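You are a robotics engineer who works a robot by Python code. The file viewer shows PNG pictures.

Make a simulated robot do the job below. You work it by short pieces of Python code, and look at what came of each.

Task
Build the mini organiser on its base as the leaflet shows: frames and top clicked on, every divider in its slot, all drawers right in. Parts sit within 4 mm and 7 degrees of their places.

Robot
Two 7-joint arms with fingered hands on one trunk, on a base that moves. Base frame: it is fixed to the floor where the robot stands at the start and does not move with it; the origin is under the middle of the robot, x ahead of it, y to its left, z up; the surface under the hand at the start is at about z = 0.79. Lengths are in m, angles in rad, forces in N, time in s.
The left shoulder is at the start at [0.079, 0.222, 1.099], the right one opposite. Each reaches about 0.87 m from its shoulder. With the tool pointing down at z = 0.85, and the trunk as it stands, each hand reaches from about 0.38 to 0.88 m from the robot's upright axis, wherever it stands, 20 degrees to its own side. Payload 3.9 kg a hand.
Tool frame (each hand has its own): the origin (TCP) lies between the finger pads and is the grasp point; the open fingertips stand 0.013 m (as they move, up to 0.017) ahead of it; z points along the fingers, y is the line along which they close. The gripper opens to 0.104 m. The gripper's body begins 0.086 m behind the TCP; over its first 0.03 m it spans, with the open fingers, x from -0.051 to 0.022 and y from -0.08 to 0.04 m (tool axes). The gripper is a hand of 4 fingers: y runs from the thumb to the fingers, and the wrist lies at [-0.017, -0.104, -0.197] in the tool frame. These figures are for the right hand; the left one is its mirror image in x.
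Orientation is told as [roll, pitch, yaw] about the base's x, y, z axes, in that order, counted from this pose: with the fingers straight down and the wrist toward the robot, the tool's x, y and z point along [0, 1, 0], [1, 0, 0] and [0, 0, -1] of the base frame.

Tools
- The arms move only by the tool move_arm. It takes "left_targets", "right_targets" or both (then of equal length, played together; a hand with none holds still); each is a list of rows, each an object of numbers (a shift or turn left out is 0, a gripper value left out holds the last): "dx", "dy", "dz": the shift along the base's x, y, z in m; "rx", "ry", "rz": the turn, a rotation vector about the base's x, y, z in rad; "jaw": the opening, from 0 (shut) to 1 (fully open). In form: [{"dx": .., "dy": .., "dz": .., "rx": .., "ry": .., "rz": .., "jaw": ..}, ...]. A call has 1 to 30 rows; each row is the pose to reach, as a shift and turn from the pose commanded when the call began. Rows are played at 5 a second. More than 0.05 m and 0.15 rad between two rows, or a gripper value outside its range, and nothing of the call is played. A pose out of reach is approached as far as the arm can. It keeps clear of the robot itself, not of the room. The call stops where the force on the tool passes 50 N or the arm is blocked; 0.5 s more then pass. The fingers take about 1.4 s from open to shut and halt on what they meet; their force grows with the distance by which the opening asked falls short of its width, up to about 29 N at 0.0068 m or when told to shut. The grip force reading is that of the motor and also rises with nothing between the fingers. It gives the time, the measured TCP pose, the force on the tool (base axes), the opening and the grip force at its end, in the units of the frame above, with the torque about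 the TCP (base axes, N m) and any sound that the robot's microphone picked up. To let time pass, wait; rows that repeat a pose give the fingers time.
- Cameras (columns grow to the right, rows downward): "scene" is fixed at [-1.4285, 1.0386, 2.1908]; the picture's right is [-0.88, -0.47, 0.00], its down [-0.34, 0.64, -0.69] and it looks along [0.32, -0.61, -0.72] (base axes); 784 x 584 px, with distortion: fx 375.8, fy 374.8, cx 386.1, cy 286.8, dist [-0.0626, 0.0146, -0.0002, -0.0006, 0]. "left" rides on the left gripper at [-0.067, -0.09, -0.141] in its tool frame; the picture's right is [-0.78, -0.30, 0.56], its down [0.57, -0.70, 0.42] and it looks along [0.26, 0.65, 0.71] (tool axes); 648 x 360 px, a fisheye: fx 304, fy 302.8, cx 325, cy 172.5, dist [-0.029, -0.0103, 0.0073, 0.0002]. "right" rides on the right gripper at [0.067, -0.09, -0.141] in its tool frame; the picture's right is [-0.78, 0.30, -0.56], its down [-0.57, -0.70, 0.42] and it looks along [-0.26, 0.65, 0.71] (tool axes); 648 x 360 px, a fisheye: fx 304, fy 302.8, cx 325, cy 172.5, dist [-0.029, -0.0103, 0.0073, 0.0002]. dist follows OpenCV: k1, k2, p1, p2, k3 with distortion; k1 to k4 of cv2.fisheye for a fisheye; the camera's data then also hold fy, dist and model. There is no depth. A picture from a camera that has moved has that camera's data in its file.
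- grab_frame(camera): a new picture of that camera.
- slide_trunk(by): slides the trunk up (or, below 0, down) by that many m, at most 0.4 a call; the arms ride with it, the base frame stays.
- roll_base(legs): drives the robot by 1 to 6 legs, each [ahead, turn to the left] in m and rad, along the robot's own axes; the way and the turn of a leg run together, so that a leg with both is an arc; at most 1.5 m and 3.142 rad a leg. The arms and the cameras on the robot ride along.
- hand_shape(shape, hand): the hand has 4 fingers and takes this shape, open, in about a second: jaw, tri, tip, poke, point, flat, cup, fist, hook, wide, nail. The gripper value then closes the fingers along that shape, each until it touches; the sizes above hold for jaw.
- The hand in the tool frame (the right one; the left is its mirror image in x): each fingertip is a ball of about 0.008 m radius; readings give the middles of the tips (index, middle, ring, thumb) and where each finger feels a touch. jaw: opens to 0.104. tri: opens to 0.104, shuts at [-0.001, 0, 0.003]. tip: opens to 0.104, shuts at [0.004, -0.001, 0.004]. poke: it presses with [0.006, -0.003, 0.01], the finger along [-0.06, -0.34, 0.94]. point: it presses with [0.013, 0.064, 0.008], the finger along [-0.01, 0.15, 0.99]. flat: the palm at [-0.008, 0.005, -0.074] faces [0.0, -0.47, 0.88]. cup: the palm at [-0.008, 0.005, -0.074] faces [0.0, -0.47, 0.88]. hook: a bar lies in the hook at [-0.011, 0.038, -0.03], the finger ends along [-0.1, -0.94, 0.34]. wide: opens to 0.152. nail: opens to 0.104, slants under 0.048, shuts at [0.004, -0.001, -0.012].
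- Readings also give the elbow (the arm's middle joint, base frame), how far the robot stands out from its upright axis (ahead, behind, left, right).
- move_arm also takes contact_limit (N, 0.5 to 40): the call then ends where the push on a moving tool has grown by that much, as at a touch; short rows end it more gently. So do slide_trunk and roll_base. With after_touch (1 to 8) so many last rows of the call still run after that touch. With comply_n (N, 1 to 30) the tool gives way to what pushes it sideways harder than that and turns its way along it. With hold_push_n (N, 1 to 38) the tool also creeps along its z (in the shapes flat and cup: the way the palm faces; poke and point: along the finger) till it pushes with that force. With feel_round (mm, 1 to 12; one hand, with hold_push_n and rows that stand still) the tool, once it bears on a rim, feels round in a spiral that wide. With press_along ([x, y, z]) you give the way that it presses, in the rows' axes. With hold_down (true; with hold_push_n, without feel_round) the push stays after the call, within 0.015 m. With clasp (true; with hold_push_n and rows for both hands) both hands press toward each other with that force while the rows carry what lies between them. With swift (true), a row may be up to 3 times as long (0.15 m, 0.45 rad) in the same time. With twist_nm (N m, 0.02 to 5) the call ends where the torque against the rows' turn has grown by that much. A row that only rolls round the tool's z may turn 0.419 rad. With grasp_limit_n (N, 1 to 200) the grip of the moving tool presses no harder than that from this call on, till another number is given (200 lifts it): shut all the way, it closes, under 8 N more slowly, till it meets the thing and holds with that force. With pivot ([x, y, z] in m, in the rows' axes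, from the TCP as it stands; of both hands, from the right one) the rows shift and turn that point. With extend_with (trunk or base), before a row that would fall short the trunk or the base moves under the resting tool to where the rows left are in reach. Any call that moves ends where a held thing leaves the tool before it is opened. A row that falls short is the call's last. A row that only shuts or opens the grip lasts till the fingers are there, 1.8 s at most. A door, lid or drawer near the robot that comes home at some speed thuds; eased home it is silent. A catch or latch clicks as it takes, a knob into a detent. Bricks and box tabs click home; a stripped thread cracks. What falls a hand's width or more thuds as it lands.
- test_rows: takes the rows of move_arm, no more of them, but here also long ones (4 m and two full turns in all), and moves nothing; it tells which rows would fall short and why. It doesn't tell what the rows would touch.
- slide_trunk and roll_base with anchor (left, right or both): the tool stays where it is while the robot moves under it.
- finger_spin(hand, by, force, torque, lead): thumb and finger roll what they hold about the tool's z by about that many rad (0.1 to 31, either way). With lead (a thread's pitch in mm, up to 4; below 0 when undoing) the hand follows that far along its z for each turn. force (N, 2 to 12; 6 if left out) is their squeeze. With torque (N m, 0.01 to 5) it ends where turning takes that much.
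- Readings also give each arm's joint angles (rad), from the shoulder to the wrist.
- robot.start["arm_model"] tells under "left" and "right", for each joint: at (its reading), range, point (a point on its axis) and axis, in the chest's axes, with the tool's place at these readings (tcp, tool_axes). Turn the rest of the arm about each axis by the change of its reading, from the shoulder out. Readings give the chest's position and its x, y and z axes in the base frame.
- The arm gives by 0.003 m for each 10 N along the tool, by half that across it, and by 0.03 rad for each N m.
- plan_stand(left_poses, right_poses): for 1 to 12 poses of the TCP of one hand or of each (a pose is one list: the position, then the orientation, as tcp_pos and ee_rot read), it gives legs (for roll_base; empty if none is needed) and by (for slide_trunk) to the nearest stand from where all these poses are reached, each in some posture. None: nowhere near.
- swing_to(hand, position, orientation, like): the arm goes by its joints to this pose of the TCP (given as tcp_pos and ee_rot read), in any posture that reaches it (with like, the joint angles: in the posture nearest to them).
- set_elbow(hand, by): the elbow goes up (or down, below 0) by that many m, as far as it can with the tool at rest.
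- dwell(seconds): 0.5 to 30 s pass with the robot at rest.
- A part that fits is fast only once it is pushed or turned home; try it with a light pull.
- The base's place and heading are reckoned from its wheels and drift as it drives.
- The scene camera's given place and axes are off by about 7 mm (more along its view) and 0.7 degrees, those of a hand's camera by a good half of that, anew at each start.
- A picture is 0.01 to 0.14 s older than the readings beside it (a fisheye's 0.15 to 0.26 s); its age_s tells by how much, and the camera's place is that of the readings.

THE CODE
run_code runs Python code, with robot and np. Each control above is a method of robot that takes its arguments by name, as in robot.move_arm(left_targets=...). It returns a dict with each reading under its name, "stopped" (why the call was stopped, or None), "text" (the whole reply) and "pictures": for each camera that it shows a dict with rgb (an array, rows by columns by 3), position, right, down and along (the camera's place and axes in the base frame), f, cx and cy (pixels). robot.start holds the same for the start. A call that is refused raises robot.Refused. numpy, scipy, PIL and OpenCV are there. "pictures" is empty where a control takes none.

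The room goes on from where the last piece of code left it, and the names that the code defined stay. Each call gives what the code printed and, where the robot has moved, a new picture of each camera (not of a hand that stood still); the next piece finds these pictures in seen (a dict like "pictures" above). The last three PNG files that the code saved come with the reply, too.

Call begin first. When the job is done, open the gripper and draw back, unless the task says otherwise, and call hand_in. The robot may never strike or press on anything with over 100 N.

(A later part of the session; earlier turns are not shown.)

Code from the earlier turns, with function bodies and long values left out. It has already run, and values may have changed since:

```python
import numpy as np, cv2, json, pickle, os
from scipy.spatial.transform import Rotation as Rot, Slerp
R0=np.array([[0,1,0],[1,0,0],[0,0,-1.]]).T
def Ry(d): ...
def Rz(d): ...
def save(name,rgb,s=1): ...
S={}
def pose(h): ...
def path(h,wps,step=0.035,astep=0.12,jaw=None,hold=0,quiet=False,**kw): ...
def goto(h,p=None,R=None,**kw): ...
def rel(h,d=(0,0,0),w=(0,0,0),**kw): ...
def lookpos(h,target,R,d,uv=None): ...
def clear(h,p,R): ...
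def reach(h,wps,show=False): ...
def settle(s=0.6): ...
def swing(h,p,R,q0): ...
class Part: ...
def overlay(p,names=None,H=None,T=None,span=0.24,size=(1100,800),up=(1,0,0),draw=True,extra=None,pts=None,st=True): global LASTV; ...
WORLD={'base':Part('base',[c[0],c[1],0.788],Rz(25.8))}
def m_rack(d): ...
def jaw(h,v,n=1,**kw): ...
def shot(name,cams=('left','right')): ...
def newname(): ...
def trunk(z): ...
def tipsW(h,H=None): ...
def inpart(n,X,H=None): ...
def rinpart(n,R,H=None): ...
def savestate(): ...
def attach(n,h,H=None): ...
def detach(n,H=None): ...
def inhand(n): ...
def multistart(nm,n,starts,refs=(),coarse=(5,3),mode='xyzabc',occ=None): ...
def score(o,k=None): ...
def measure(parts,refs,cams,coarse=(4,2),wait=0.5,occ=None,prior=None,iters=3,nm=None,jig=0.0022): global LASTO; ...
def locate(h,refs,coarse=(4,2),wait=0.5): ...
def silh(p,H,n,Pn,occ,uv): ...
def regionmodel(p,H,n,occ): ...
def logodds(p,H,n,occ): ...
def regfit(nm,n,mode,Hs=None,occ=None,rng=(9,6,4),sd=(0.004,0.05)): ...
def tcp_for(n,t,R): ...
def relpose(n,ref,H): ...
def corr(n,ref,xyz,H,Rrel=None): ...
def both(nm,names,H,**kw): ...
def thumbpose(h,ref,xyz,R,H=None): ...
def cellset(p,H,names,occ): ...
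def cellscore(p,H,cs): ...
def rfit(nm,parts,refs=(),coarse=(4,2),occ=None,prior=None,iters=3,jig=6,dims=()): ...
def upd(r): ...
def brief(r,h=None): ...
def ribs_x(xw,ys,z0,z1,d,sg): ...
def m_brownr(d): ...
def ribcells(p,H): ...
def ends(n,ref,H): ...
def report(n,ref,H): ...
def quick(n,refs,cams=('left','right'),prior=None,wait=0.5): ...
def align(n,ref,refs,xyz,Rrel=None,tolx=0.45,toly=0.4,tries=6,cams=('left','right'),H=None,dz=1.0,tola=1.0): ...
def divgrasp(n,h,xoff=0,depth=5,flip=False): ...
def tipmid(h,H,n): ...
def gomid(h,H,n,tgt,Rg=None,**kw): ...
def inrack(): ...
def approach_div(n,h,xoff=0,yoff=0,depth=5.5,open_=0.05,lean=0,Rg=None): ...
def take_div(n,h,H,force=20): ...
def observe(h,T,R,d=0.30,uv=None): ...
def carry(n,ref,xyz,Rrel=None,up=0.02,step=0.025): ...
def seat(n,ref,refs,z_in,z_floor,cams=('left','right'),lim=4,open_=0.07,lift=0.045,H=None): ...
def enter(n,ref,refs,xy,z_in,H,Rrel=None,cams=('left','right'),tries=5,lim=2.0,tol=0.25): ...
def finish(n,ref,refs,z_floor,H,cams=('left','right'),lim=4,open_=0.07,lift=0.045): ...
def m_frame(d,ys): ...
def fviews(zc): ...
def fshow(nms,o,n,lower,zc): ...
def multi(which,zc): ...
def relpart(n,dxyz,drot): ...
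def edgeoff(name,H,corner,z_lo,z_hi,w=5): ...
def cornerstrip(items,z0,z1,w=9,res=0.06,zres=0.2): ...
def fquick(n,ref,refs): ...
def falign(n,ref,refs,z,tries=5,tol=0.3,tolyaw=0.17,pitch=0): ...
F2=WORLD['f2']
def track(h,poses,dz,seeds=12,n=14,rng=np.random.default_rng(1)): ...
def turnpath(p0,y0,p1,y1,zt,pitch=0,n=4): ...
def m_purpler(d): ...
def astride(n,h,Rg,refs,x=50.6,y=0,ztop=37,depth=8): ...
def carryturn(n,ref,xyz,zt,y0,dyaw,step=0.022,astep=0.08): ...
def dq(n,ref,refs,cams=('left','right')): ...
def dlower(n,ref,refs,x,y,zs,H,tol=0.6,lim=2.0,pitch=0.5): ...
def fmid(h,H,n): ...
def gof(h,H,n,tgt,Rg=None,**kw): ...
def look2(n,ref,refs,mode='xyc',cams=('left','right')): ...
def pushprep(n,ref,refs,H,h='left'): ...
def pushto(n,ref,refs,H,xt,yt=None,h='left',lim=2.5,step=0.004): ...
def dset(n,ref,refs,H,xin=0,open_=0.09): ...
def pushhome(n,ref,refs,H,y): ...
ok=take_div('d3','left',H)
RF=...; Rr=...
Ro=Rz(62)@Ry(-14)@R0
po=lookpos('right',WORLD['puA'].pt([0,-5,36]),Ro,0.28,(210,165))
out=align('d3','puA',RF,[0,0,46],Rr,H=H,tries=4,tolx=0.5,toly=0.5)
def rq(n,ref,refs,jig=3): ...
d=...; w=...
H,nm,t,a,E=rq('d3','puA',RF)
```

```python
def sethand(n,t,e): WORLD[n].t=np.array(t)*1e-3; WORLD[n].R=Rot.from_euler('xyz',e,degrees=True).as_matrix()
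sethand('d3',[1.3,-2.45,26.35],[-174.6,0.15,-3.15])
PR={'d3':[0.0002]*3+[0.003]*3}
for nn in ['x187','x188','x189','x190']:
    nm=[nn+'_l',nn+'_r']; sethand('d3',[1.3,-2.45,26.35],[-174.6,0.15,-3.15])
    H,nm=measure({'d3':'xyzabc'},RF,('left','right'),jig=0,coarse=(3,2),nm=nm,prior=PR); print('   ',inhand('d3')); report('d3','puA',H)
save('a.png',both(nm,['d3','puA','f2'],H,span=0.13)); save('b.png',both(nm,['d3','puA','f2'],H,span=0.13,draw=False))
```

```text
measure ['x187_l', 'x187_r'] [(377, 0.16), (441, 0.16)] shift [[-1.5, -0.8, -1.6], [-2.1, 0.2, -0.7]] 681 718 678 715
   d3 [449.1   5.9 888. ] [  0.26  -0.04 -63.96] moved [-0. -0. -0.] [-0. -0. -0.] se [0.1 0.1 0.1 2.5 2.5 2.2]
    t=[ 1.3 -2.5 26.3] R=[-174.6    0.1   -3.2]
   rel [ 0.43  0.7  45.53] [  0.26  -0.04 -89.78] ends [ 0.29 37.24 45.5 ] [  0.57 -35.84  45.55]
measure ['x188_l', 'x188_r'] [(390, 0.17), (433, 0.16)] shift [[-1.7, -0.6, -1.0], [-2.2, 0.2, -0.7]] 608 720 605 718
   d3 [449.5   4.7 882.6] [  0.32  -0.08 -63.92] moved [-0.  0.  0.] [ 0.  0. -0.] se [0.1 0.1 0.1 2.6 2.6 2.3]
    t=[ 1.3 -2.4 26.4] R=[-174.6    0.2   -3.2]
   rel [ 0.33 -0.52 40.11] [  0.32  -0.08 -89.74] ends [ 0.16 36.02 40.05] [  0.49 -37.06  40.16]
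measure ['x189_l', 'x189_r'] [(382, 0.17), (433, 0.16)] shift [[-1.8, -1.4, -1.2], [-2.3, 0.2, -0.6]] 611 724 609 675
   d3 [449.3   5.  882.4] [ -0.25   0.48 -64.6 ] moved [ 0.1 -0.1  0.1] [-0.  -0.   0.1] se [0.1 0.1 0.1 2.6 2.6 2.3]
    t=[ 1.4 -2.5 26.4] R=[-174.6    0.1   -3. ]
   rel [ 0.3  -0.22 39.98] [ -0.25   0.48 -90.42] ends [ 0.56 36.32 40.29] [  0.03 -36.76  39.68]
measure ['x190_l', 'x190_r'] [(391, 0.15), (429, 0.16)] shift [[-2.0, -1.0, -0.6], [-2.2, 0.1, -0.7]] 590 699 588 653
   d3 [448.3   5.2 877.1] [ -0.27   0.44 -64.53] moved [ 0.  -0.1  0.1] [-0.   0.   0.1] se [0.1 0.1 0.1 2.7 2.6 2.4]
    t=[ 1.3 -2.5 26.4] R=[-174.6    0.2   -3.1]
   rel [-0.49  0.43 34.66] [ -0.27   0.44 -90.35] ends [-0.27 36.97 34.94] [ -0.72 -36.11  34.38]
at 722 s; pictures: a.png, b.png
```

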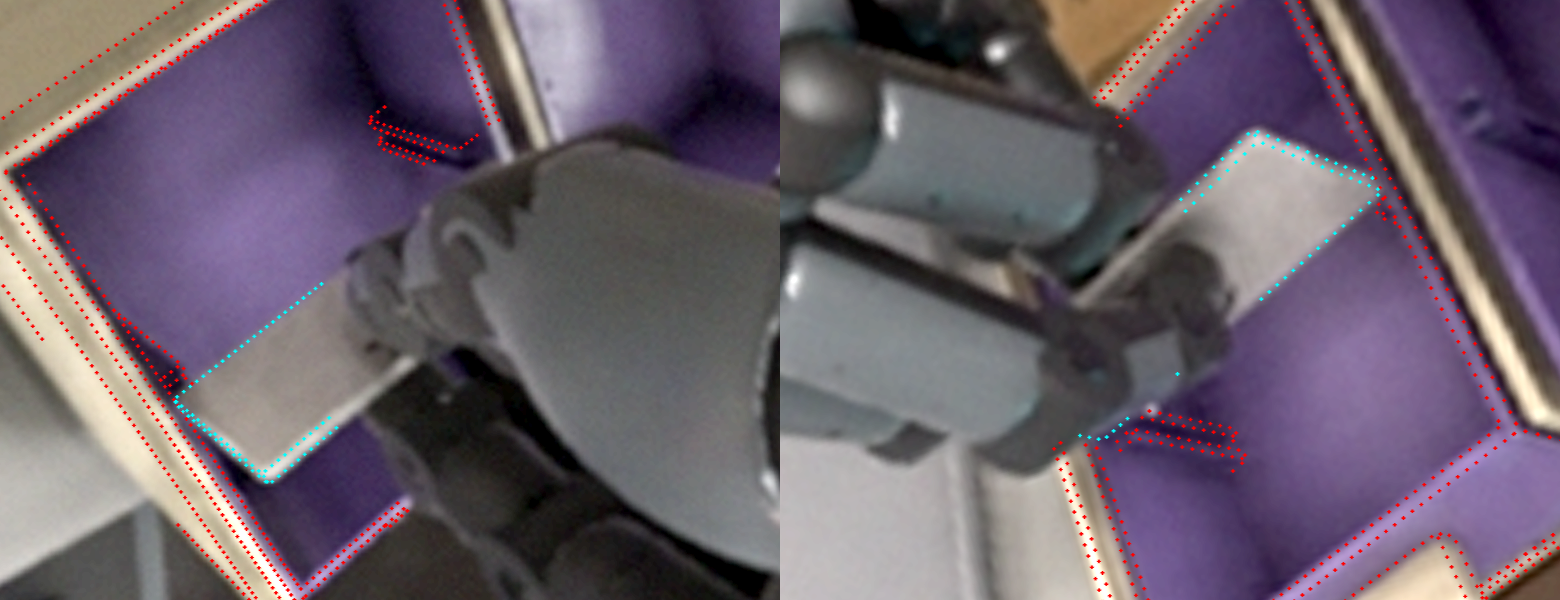

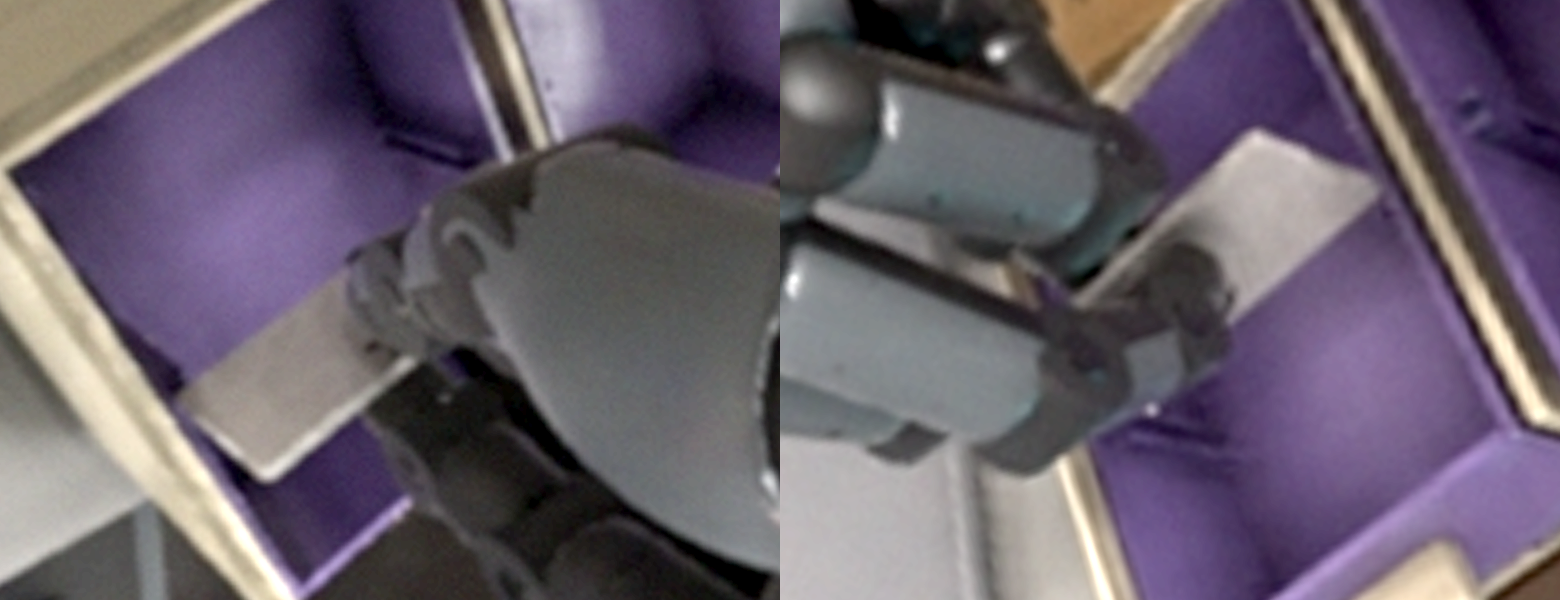

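```python
def pq(n,ref,refs,sd=(0.0003,0.004)):
    H,nm=measure({n:'xyzabc'},refs,('left','right'),jig=0,coarse=(3,2),prior={n:[sd[0]]*3+[sd[1]]*3}); print('   ',inhand(n),'F',S[WORLD[n].hand+'_ft_force'],end=''); t,a,E=report(n,ref,H); return H,nm,t,a,E
def enter2(n,ref,refs,xy,z_up,z_in,H,Rrel,tries=4,lim=2.0,tol=0.3):
    h=WORLD[n].hand; t,a=relpose(n,ref,H); E=ends(n,ref,H); nm=None
    for i in range(tries):
        for k in range(3):
            e=(E-np.array([xy[0],xy[1],t[2]]))@Rrel
            if np.abs(e[:,1]).max()<tol*(1+0.4*k) and abs(e[:,0].mean())<0.6: break
            d,w=corr(n,ref,[xy[0],xy[1],max(t[2],z_up-0.8)],H,Rrel); assert np.linalg.norm(d)<0.006
            rel(h,d*0.8,w*0.8,hold=1,quiet=True); H,nm,t,a,E=pq(n,ref,refs)
        r=rel(h,[0,0,(z_in-t[2])*1e-3],step=0.003,contact_limit=lim,hold=1,quiet=True)
        H,nm,t,a,E=pq(n,ref,refs,sd=(0.0006,0.01))
        if E[:,2].max()<z_in+3: return True,H,nm
        if E[:,2].min()<z_in+4 : print('partly in'); return False,H,nm
        rel(h,[0,0,0.0022],hold=1,quiet=True); H,nm,t,a,E=pq(n,ref,refs,sd=(0.0006,0.01))
    return False,H,nm
ok,H,nm=enter2('d3','puA',RF,[0,0],34.5,25,H,Rr); print(ok)
save('a.png',both(nm,['d3','puA','f2'],H,span=0.13))
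```

```text
measure ['x191_l', 'x191_r'] [(402, 0.14), (428, 0.16)] shift [[-1.8, -1.9, -1.1], [-2.2, 0.0, -0.8]] 601 707 599 665
   d3 [448.7   4.6 877. ] [ -0.32  -0.12 -64.1 ] moved [ 0.  -0.  -0.1] [0.  0.  0.1] se [0.1 0.1 0.1 3.4 3.4 3. ]
    t=[ 1.3 -2.6 26.3] R=[-174.6    0.2   -3. ] F [0.7, 0.2, 0.0]   rel [-0.45 -0.34 34.58] [ -0.32  -0.12 -89.92] ends [-0.5  36.2  34.51] [ -0.4  -36.89  34.66]
measure ['x192_l', 'x192_r'] [(402, 0.14), (430, 0.16)] shift [[-1.5, -1.4, -1.6], [-2.0, 0.1, -0.8]] 657 696 652 696
   d3 [450.2   5.4 876.9] [  0.2   -0.06 -64.14] moved [0.  0.1 0. ] [-0.  -0.   0.1] se [0.1 0.1 0.1 3.3 3.4 2.9]
    t=[ 1.4 -2.5 26.3] R=[-174.6    0.1   -2.9] F [0.1, -0.2, -0.2]   rel [ 1.29 -0.23 34.42] [  0.2   -0.06 -89.96] ends [ 1.26 36.31 34.38] [  1.31 -36.78  34.46]
measure ['x193_l', 'x193_r'] [(407, 0.14), (427, 0.16)] shift [[-1.6, -1.0, -1.2], [-2.1, 0.1, -0.8]] 659 698 655 698
   d3 [449.4   4.8 876.7] [  0.14  -0.06 -64.15] moved [ 0.  -0.  -0.1] [ 0. -0. -0.] se [0.1 0.1 0.1 3.4 3.4 2.9]
    t=[ 1.4 -2.6 26.3] R=[-174.6    0.1   -2.9] F [-0.4, 0.2, 0.0]   rel [ 0.24 -0.43 34.27] [  0.14  -0.06 -89.97] ends [ 0.22 36.11 34.23] [  0.26 -36.98  34.3 ]
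measure ['x194_l', 'x194_r'] [(419, 0.16), (412, 0.16)] shift [[-1.5, -1.6, -0.9], [-2.2, 0.1, -0.6]] 588 698 588 654
   d3 [449.4   4.4 868. ] [  0.05  -0.09 -64.1 ] moved [ 0.   0.1 -0.3] [-0.1  0.  -0. ] se [0.3 0.2 0.2 6.8 7.5 5.4]
    t=[ 1.4 -2.5 26. ] R=[-174.7    0.2   -2.9] F [0.2, 0.1, 0.0]   rel [ 0.07 -0.81 25.58] [  0.05  -0.09 -89.92] ends [ 0.02 35.73 25.52] [  0.12 -37.35  25.63]
True
at 727 s; pictures: scene, left, a.png
```

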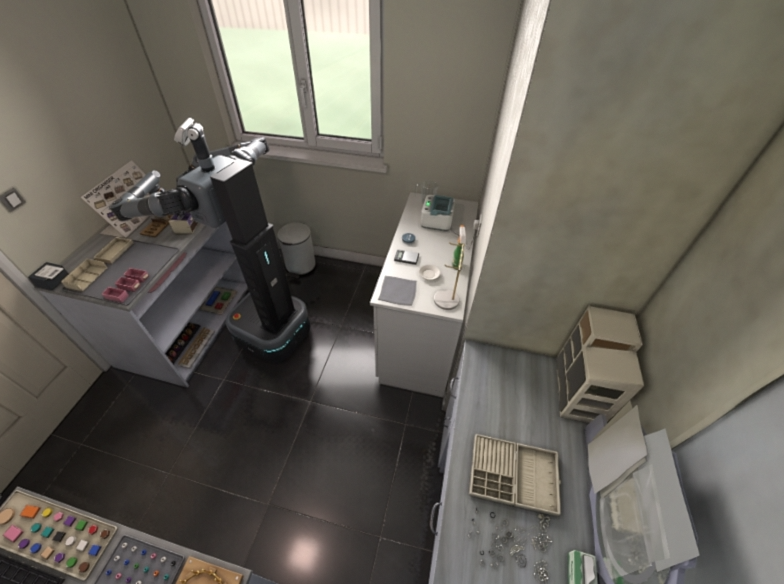

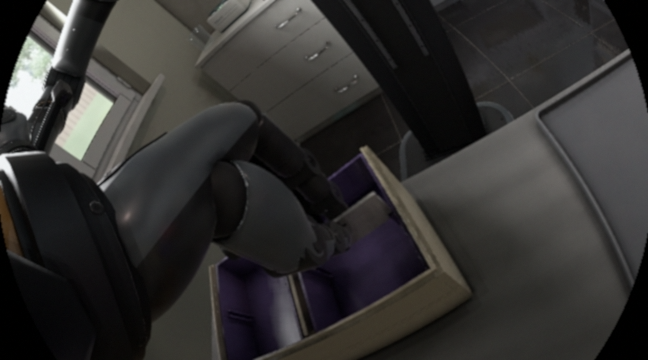

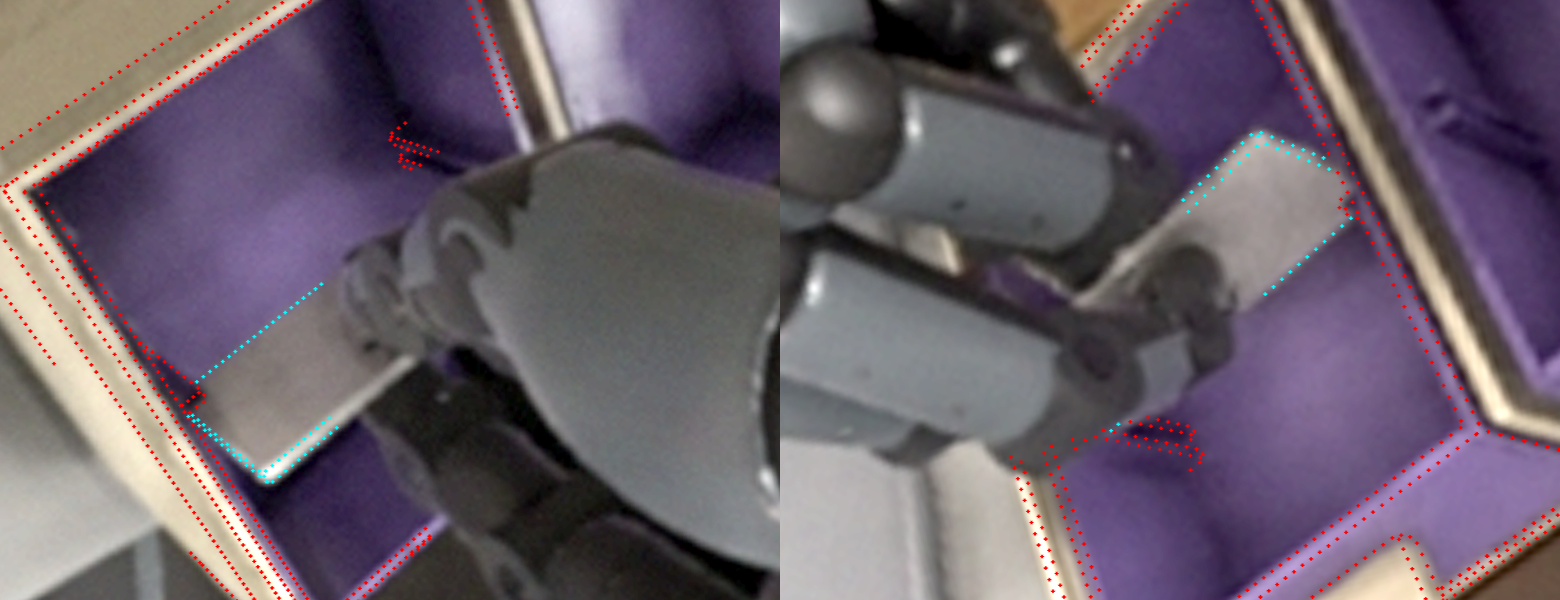

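```python
def finish2(n,ref,refs,xy,z_floor,H,lim=3.5,open_=0.07,lift=0.05):
    h=WORLD[n].hand; t=relpose(n,ref,H)[0]
    r=rel(h,WORLD[ref].R@np.array([(xy[0]-t[0])*0.7,(xy[1]-t[1])*0.7,z_floor-2-t[2]])*1e-3,step=0.004,contact_limit=lim,hold=1)
    H,nm,t,a,E=pq(n,ref,refs,sd=(0.0006,0.01))
    if E[:,2].max()>z_floor+2: print('NOT DOWN'); return False,H,nm
    detach(n,H); r=jaw(h,open_,2); r=rel(h,[0,0,lift],step=0.01,hold=1,contact_limit=3)
    return True,H,nm
ok,H,nm=finish2('d3','puA',RF,[0,0],3.1,H)
if ok:
    WORLD['d3']=Part('gs',WORLD['puA'].pt([0,0,3.1]),WORLD['puA'].R@Rr)
    H,nm=measure({'d3':'xyz','puA':'xyc'},RF[1:],('left','right'),jig=2); report('d3','puA',H); print(relpose('puA','f2',H)); savestate()
save('a.png',both(nm,['d3','puA','f2'],H,span=0.15))
```

```text
t=728.4 | l p=[448.6, 8.4, 871.1] rpy=[0.0, -5.2, -157.2] F=[-1.4, 0.4, 3.3] gap=0.2 gf=19.5 | touch [[-7, 1, 3], [11, 1, 3], None, [0, 0, 3]]
measure ['x195_l', 'x195_r'] [(423, 0.15), (383, 0.17)] shift [[-1.2, -1.3, -0.7], [-2.1, 0.1, -0.8]] 623 692 623 648
   d3 [448.8   5.5 844.9] [  0.14  -0.09 -64.16] moved [0.  0.1 0. ] [-0.  -0.   0.1] se [0.6 0.3 0.3 7.9 9.2 8.4]
    t=[ 1.4 -2.4 26. ] R=[-174.7    0.1   -2.9] F [-1.0, 0.4, 2.8]   rel [0.01 0.46 2.41] [  0.14  -0.09 -89.98] ends [-0.   37.    2.35] [  0.02 -36.08   2.47]
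t=732.9 | l p=[449.1, 8.7, 921.1] rpy=[0.1, -5.2, -157.3] F=[-1.2, 1.3, -0.1] gap=6.4 gf=0.0
measure ['x196_l', 'x196_r'] [(378, 0.16), (450, 0.15)] shift [[-1.4, -0.7, -1.6], [-2.2, 0.0, -0.8]] 630 719 662 719 611 719
   d3 [449.1   5.1 845.2] [  0.     0.   -64.18] moved [ 0.1  0.  -0.4] [0. 0. 0.] se [4.4 9.  0.1 0.  0.  0. ]
   puA [448.7   4.9 842.4] [ 0.    0.   25.47] moved [-0.3 -0.1  0. ] [ 0.   0.  -0.4] se [0.1 0.1 0.  0.  0.  1.6]
   rel [ 0.48 -0.02  2.74] [  0.     0.   -89.65] ends [ 0.26 36.52  2.74] [  0.7  -36.56   2.74]
(array([-2.3492, 44.8564,  7.15  ]), array([ 0.    ,  0.    , -0.2018]))
at 733 s; pictures: scene, left, a.png
```

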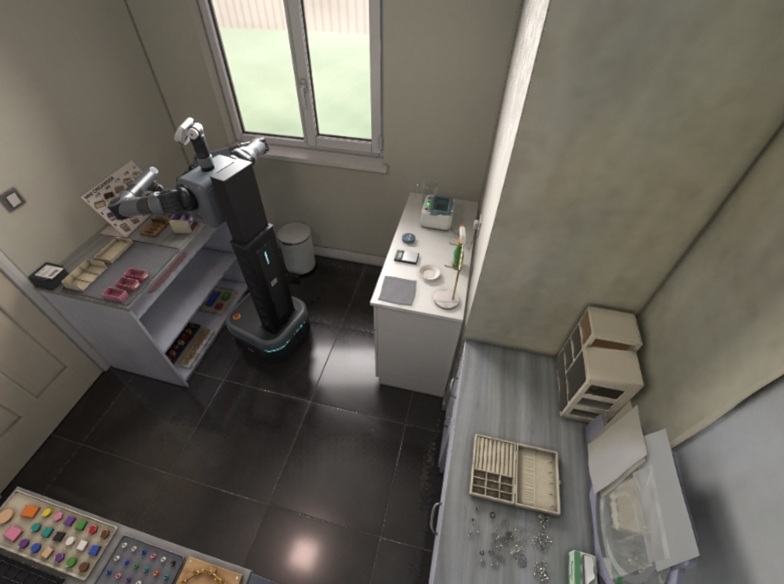

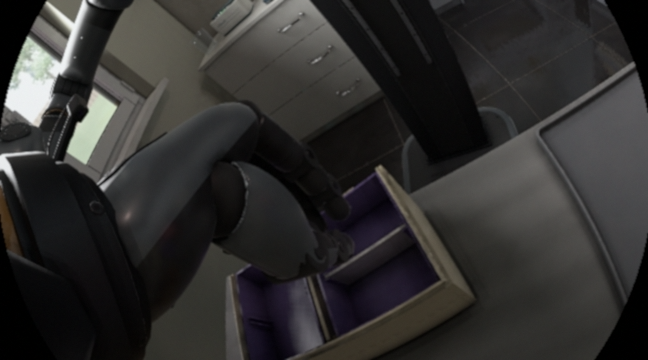

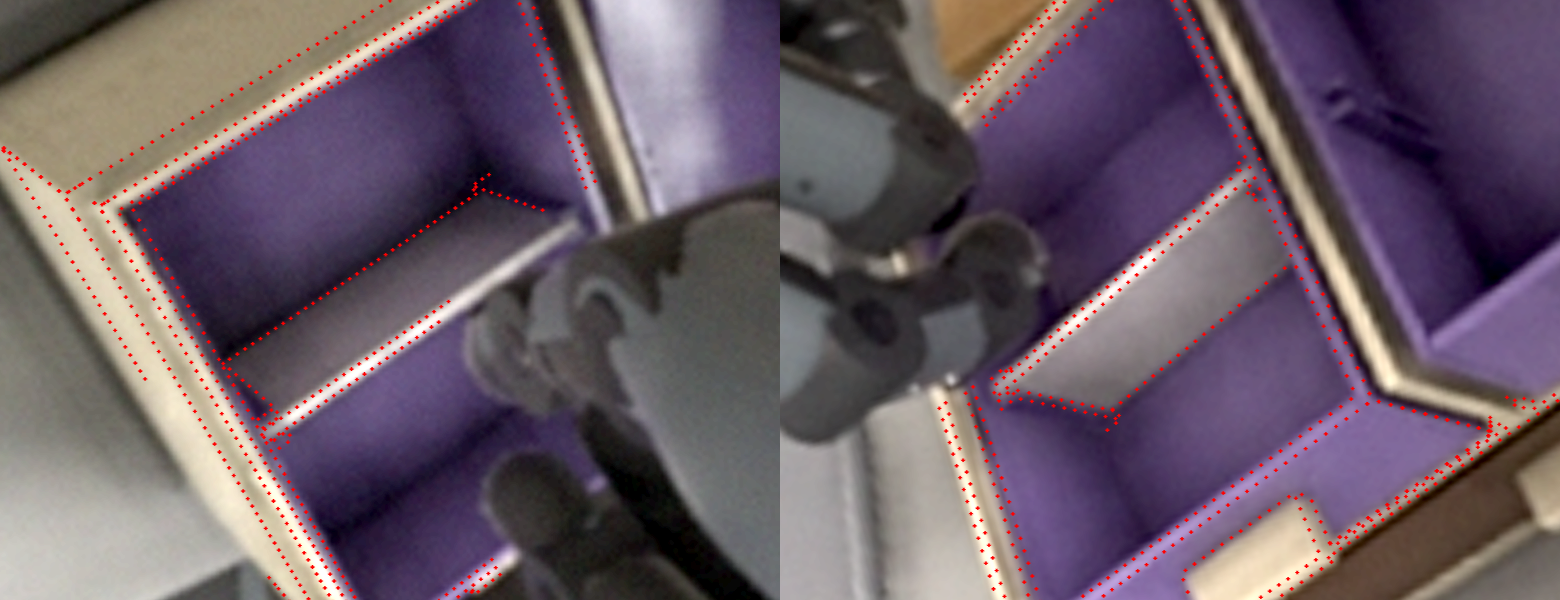

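```python
WORLD['puA']=Part('purpler',F2.pt([-2.15,44.85,7.15]),F2.R); WORLD['d3']=Part('gs',WORLD['puA'].pt([0,0,2.7]),WORLD['puA'].R@Rr)
wps=[([0.47,0.12,0.98],Rz(-130)@R0),([0.48,0.22,0.99],Rz(-100)@R0)]
assert reach('left',wps); path('left',wps,quiet=True)
r=jaw('right',0.05,2,grasp_limit_n=20); brief(r,'right'); print(S['right_shape'] if 'right_shape' in S else '',S['right_joint angles'])
pg,Rg=divgrasp('d8','right',0)
print(reach('right',[([pg[0],pg[1],0.96],Rg),(pg,Rg)],show=True))
for dz in (0.04,0.08,0.11): print(dz,[(float(a[0]),np.round(a[1],1).tolist(),np.round(a[2],1).tolist()) for a in track('right',[(pg,Rg),([pg[0],pg[1],0.94],Rg),(WORLD['puB'].pt([0,0,85]),Rz(25.6)@R0),(WORLD['puB'].pt([0,0,30]),Rz(25.6)@R0)],dz,seeds=10)[:2]])
```

```text
t=736.4 | r p=[490.0, -105.4, 965.0] rpy=[-0.3, -13.9, 62.1] F=[0.14, 0.14, 0.15] gap=5.4 gf=0.1
tri [0.572, 1.311, -0.785, 1.944, -1.325, 0.628, 2.484]
right hand would fall short: row 2 (row 2: joint 3 at its end (1 is at the shoulder); short by 0.055 m and 0.0 rad; the last pose is in reach with the trunk moved by -0.05 m; with extend_with the robot looks for a place from which the rows are in reach)
right 
False
0.04 [(0.106, [1.2, 0.3, -0.7, 0.7, 1.6, -1.5, -1.4], [0.7, 1.1, -1.0, 2.4, 0.6, -1.2, 1.0]), (0.082, [1.3, 0.4, -1.2, 0.6, 2.0, -1.4, -1.5], [1.2, 1.3, -1.5, 2.4, 0.6, -1.0, 1.2])]
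0.08 [(0.145, [1.3, 0.2, -0.7, 0.4, 1.6, -1.5, -1.6], [0.6, 1.0, -1.0, 2.3, 0.5, -1.2, 0.9])]
0.11 []
at 736 s; pictures: scene, left
```

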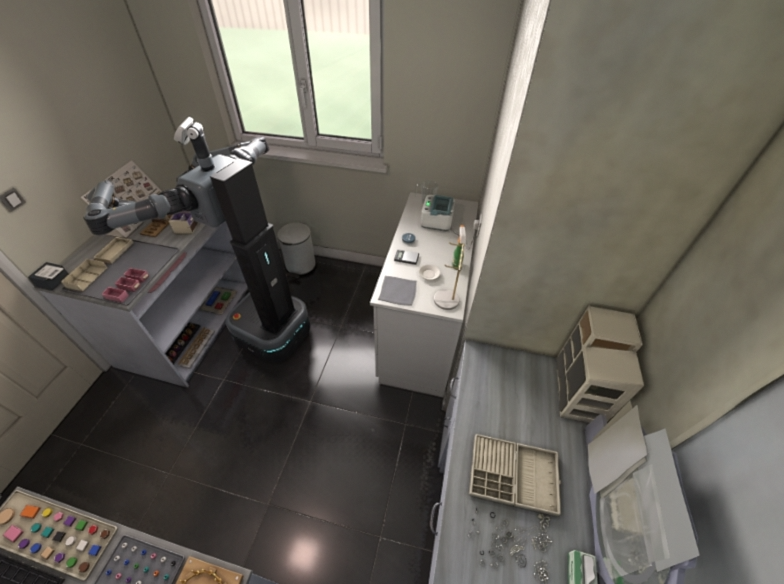

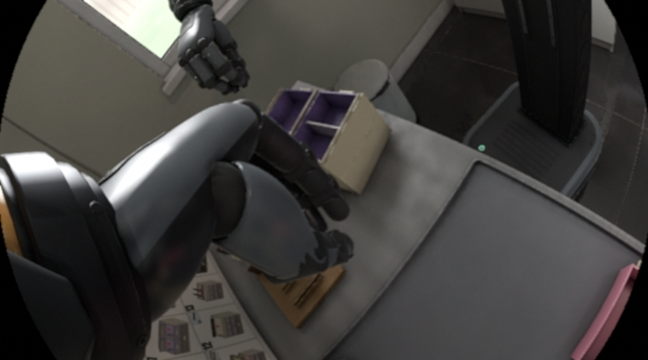

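```python
assert reach('right',[([0.50,-0.30,1.06],Rz(62)@Ry(-10)@R0)])
path('right',[([0.49,-0.14,1.02],None),([0.50,-0.30,1.06],Rz(62)@Ry(-10)@R0)],quiet=True); rel('left',[0,0,0.04],quiet=True); trunk(0.05)
print(pose('right')[0],S['right_joint angles'])
swing('right',np.array([0.53,-0.28,0.99]),Rz(75)@Ry(-5)@R0,[0.6,0.7,-0.5,1.8,1.2,-1.2,-0.3])
print(reach('right',[([pg[0],pg[1],0.94],Rg),(pg,Rg)],show=True))
```

```text
trunk [0.0009, 0.0011, 1.1483] None
[ 0.5019 -0.2978  0.9975] [0.237, 1.677, -0.354, 1.733, -0.728, 0.981, 1.965]
plan [ 0.53  1.37 -0.27  1.86  2.02 -1.31 -0.8 ] 0.0 0.66 [ 0.1795 -0.4928  1.1188]
t=745.0 | r p=[530.2, -279.5, 988.6] rpy=[0.2, -4.9, 75.1] F=[-0.2, 0.3, 0.0] gap=5.3 gf=0.0
[0.517, 1.337, -0.243, 1.857, 1.991, -1.339, -0.785]
every row is in reach
right 
True
at 745 s; pictures: scene, right, left
```

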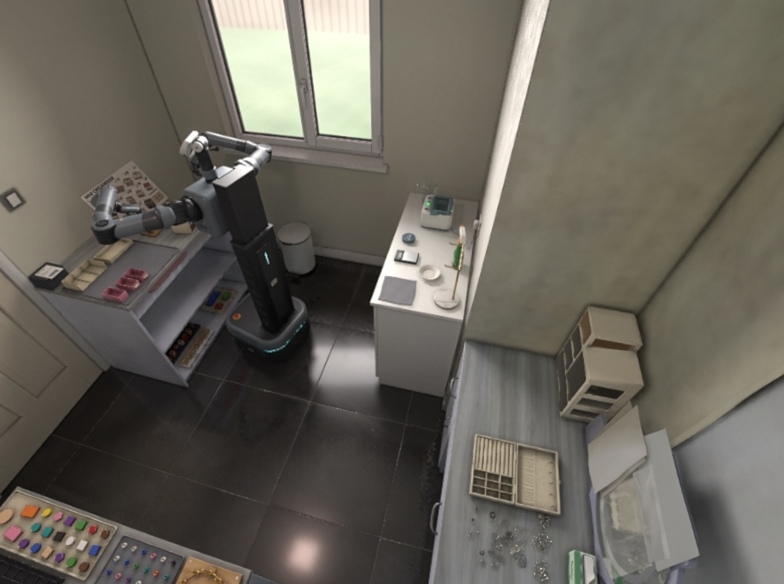

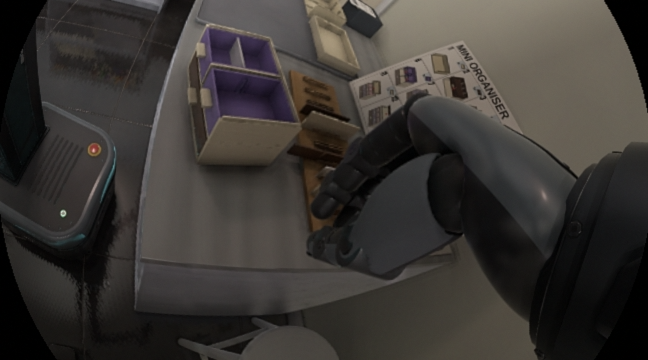

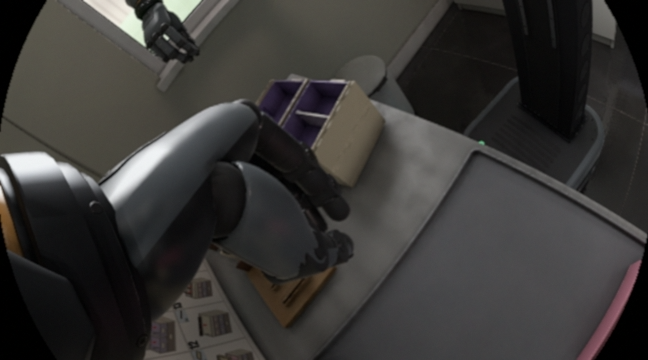

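```python
goto('right',[0.60,-0.19,0.93],Rz(95)@R0,quiet=True)
H,nm,refs=approach_div('d8','right',0,0,5.5,open_=0.05); print(S['right_joint angles'])
save('a.png',overlay(nm,refs,H=H,span=0.16,size=(900,700)))
```

```text
locate x197_r 630 rms 0.17 shift [-0.9 -1.1 -0. ] [ 0.06  0.05 -0.14] 197 197
locate x198_r 662 rms 0.16 shift [-0.3 -1.  -1. ] [-0.02 -0.01  0.07] 195 195
  mid [-0.011   0.2188 39.7784] gap 0.0053
t=753.1 | r p=[669.6, -73.0, 829.0] rpy=[-0.3, 0.2, 103.5] F=[0.0, 0.4, -0.3] gap=5.3 gf=0.1
locate x199_r 628 rms 0.17 shift [-0.7 -0.9 -0.3] [0.03 0.01 0.07] 175 175
  mid [-0.394  -0.0388 25.1682]
[1.187, 0.347, -0.735, 0.672, 1.606, -1.47, -1.428]
at 754 s; pictures: scene, right, a.png
```

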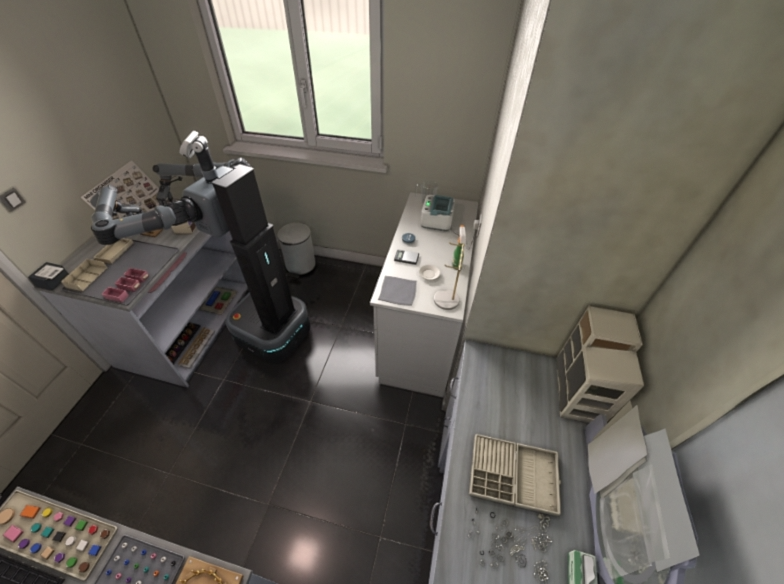

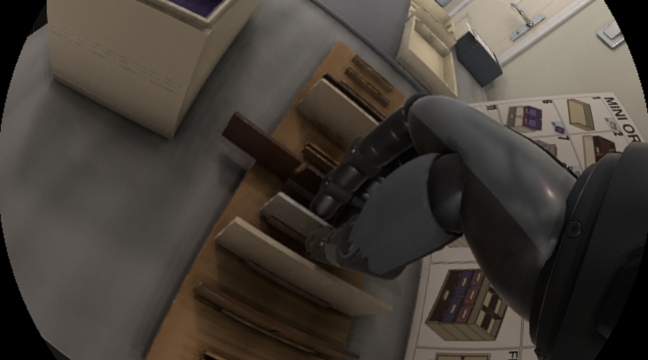

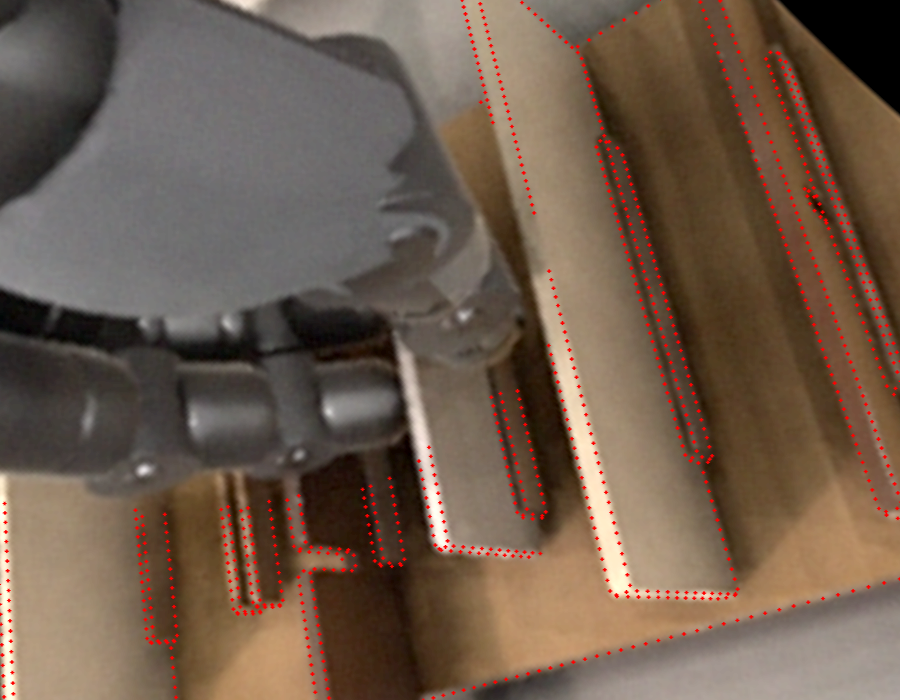

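```python
gomid('right',H,'d8',[0,0,23.7],contact_limit=2.5,quiet=True); H,_=locate('right',refs,coarse=(2,)); print(tipmid('right',H,'d8'))
ok=take_div('d8','right',H)
if ok:
    wps=[(pose('right')[0]+[0,0,0.02],None),([0.59,-0.11,0.93],Rz(70)@R0)]; wps[0]=(wps[0][0],pose('right')[1]); assert reach('right',wps); path('right',wps,step=0.025,quiet=True)
    trunk(0.13)
    Rr=Rz(-90); p1,R1=tcp_for('d8',WORLD['puB'].pt([0,0,52]),WORLD['puB'].R@Rr); wps=[(p1+[0,0,0.025],R1),(p1,R1)]; assert reach('right',wps); path('right',wps,step=0.025,hold=1); print(S['right_joint angles'])
    for yw,pt in [(-115,-8),(-105,-8),(-95,-8)]:
        Ro=Rz(yw)@Ry(pt)@R0; po=lookpos('left',WORLD['puB'].pt([0,5,36]),Ro,0.29,(440,165)); print(inpart('f2',po))
        if reach('left',[(po,Ro)]): goto('left',po,Ro,hold=1); break
    settle(0.6); RF=['puB','f2','puA','d1','base','d3']
    H,nm=measure({'d8':'xyzabc'},RF,('left','right')); report('d8','puB',H); print(inhand('d8'))
    save('a.png',both(nm,['d8','puB','f2'],H,span=0.16))
```

```text
locate x200_r 649 rms 0.17 shift [-0.4 -0.8 -0.1] [-0.01  0.05  0.01] 168 168
[ 0.0739 -0.8737 24.1912]
t=756.2 | r p=[668.9, -73.0, 828.0] rpy=[-0.3, 0.3, 103.7] F=[0.12, -0.2, 0.24] gap=0.0 gf=10.0 | touch [[7, 2, 4], [-12, 1, 4], None, [0, -1, 3]]
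t=757.7 | r p=[670.8, -74.6, 840.9] rpy=[-0.2, 0.2, 103.6] F=[0.1, 0.0, 0.6] gap=0.0 gf=10.0 | touch [[8, 2, 3], [-10, 1, 3], None, [-1, -1, 4]]
t=759.6 | r p=[670.7, -75.8, 887.2] rpy=[-0.3, 0.2, 103.5] F=[0.01, 0.09, 0.02] gap=0.0 gf=20.0 | touch [[8, 2, 3], [-11, 1, 3], None, [0, -1, 3]]
trunk [-0.0004, -0.0003, 1.2261] None
t=765.0 | r p=[486.5, -75.4, 923.3] rpy=[-0.9, 0.5, 25.2] F=[0.3, 0.5, -0.8] gap=0.0 gf=19.8 | touch [[8, 3, 3], [-11, 1, 3], None, [0, -1, 3]]
[0.499, 0.909, -0.906, 2.279, 0.469, -1.26, 0.846]
[106.6751 -58.2335 142.5667]
t=767.4 | l p=[590.2, -39.6, 977.9] rpy=[-0.1, -8.0, -114.9] F=[0.8, -0.4, 0.4] gap=6.4 gf=0.1
measure ['x201_l', 'x201_r'] [(321, 0.15), (562, 0.16)] shift [[-1.6, -1.8, -1.2], [-1.1, 0.3, -1.3]] 790 926 821 925 801 925 809 925 821 925
   d8 [483.8 -76.  895.1] [ -4.97  -0.06 -69.25] moved [ 0.1 -1.2 -0.7] [4.7 0.6 4.6] se [0.1 0.2 0.2 3.3 7.4 6.1]
   rel [-3.43  1.25 52.6 ] [ -4.97  -0.06 -94.57] ends [-0.52 37.67 52.56] [ -6.35 -35.18  52.64]
t=[-0.  -1.5 27. ] R=[ 175.5   -0.9 -175.4]
at 768 s; pictures: scene, right, left, a.png
```

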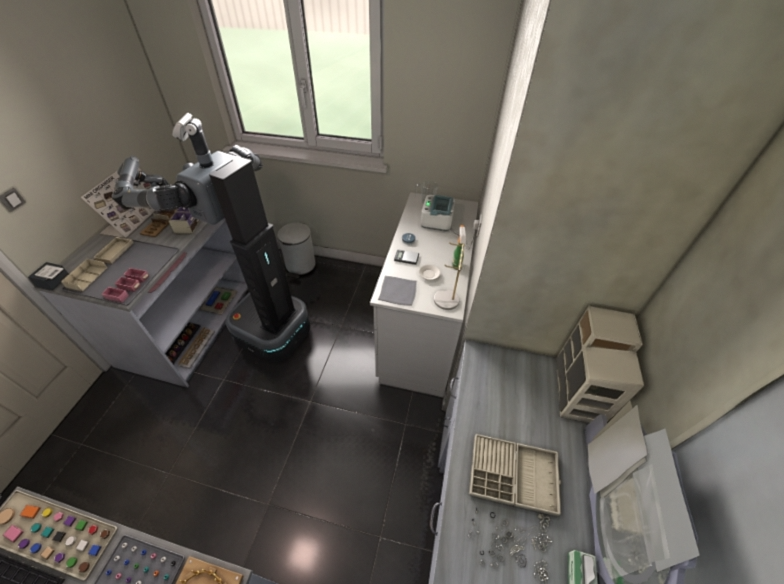

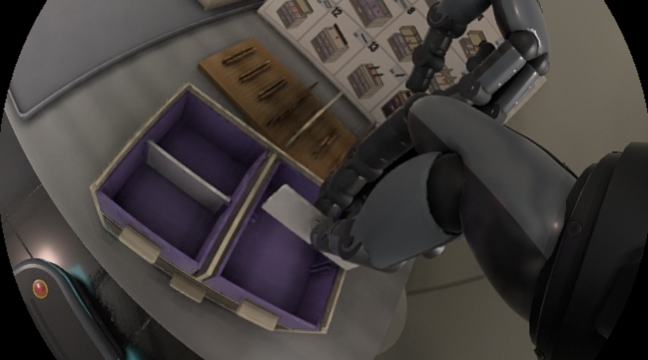

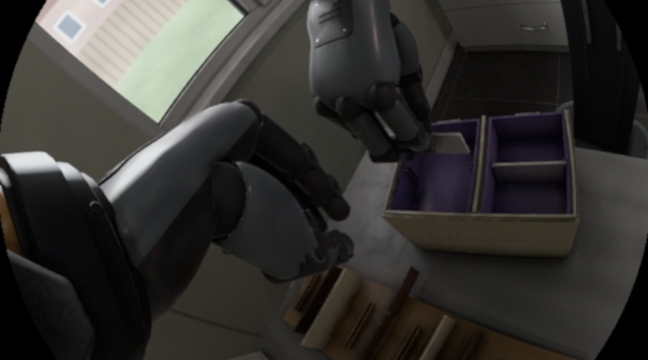

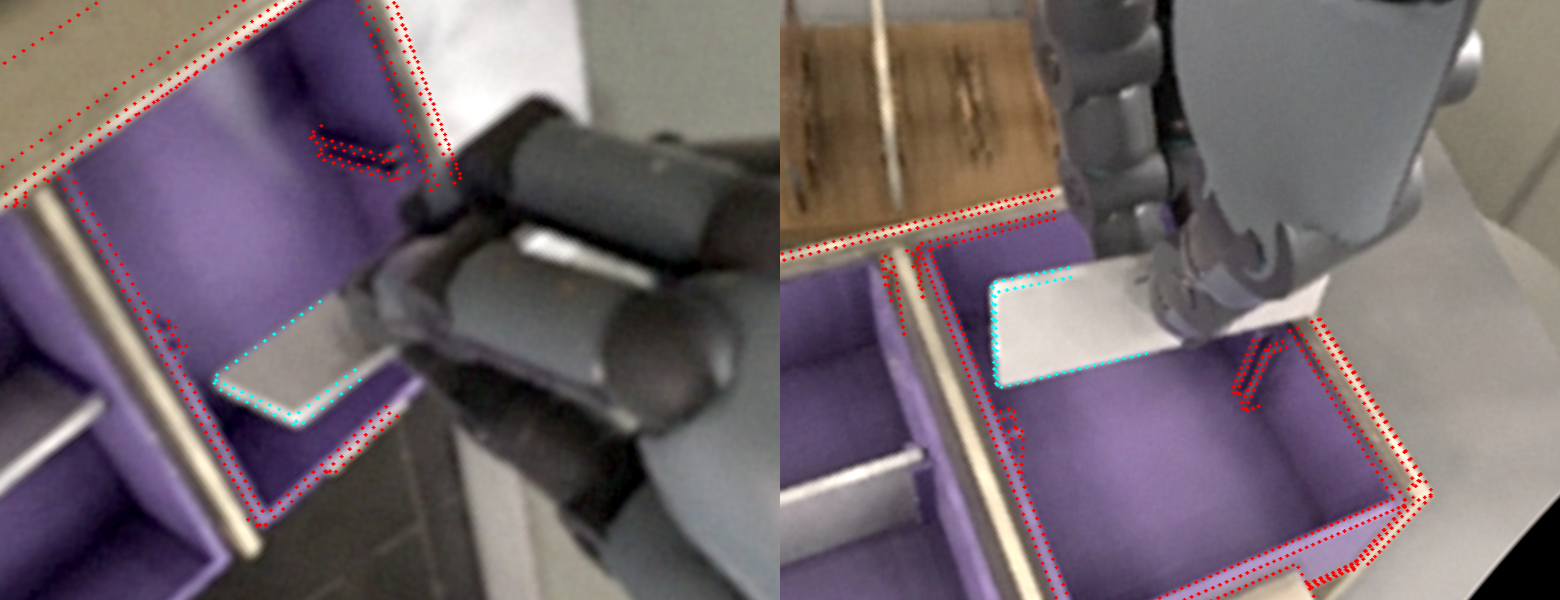

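```python
d,w=corr('d8','puB',[0,0,46],H,Rr); rel('right',d,w,step=0.005,hold=1,quiet=True); settle(0.6)
nA=shot(newname())
for yw,pt in [(-165,-5),(-155,-5),(-145,-5)]:
    Ro=Rz(yw)@Ry(pt)@R0; po=lookpos('left',WORLD['puB'].pt([0,-5,40]),Ro,0.30,(450,165)); print(inpart('f2',po),clear('left',po,Ro))
    if clear('left',po,Ro)[0]>0.03 and reach('left',[(po,Ro)]): goto('left',po,Ro,hold=1); break
settle(0.8); nB=shot(newname())
H,nm=measure({'d8':'xyzabc'},RF,('left','right'),nm=nB+nA); report('d8','puB',H); print(inhand('d8'))
save('a.png',both(nB,['d8','puB','f2'],H,span=0.16))
```

```text
[  47.3299 -152.7615  161.179 ] (np.float64(0.20365409953121733), np.float64(0.978510947156061))
left hand would fall short: row 1 (row 1: the arm is stretched; short by 0.067 m and 0.524 rad; no clear posture reaches the last pose from here; it does with the base 0.2 m ahead and 0.0 to the left and the trunk moved by -0.3; with extend_with the robot looks for a place from which the rows are in reach)
left 
[  64.498 -142.57   161.179] (np.float64(0.18303573921836033), np.float64(0.9785109471560609))
left hand would fall short: row 1 (row 1: the arm is stretched; short by 0.051 m and 0.367 rad; no clear posture reaches the last pose from here; it does with the base 0.2 m ahead and 0.0 to the left and the trunk moved by -0.3; it does with the tool turned by [-0.175, -0.489, 0.035] rad about the base axes; with extend_with the robot looks for a place from which the rows are in reach)
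left 
[  79.6355 -129.5522  161.179 ] (np.float64(0.1694004365820795), np.float64(0.978510947156061))
left hand would fall short: row 1 (row 1: the arm is stretched; short by 0.035 m and 0.244 rad; no clear posture reaches the last pose from here; it does with the base 0.1 m ahead and 0.0 to the left; it does with the tool turned by [-0.087, -0.524, 0.035] rad about the base axes; with extend_with the robot looks for a place from which the rows are in reach)
left 
measure ['x203_l', 'x203_r', 'x202_l', 'x202_r'] [(319, 0.16), (697, 0.16), (318, 0.16), (697, 0.17)] shift [[-1.7, -1.6, -1.1], [-1.6, -0.5, -0.9]] 1578 1862 1578 1861 1574 1862 1570 1862 1578 1862
   d8 [487.3 -75.8 888.5] [ -0.02  -0.1  -65.15] moved [-0.1 -0.2 -0.3] [ 0.1 -0.4  0.3] se [0.1 0.1 0.2 2.4 5.3 4.9]
   rel [-0.17 -0.1  46.02] [ -0.02  -0.1  -90.47] ends [ 0.13 36.44 45.96] [ -0.47 -36.64  46.08]
t=[-0.1 -1.6 26.7] R=[ 175.4   -0.5 -175.2]
at 771 s; pictures: scene, right, a.png
```

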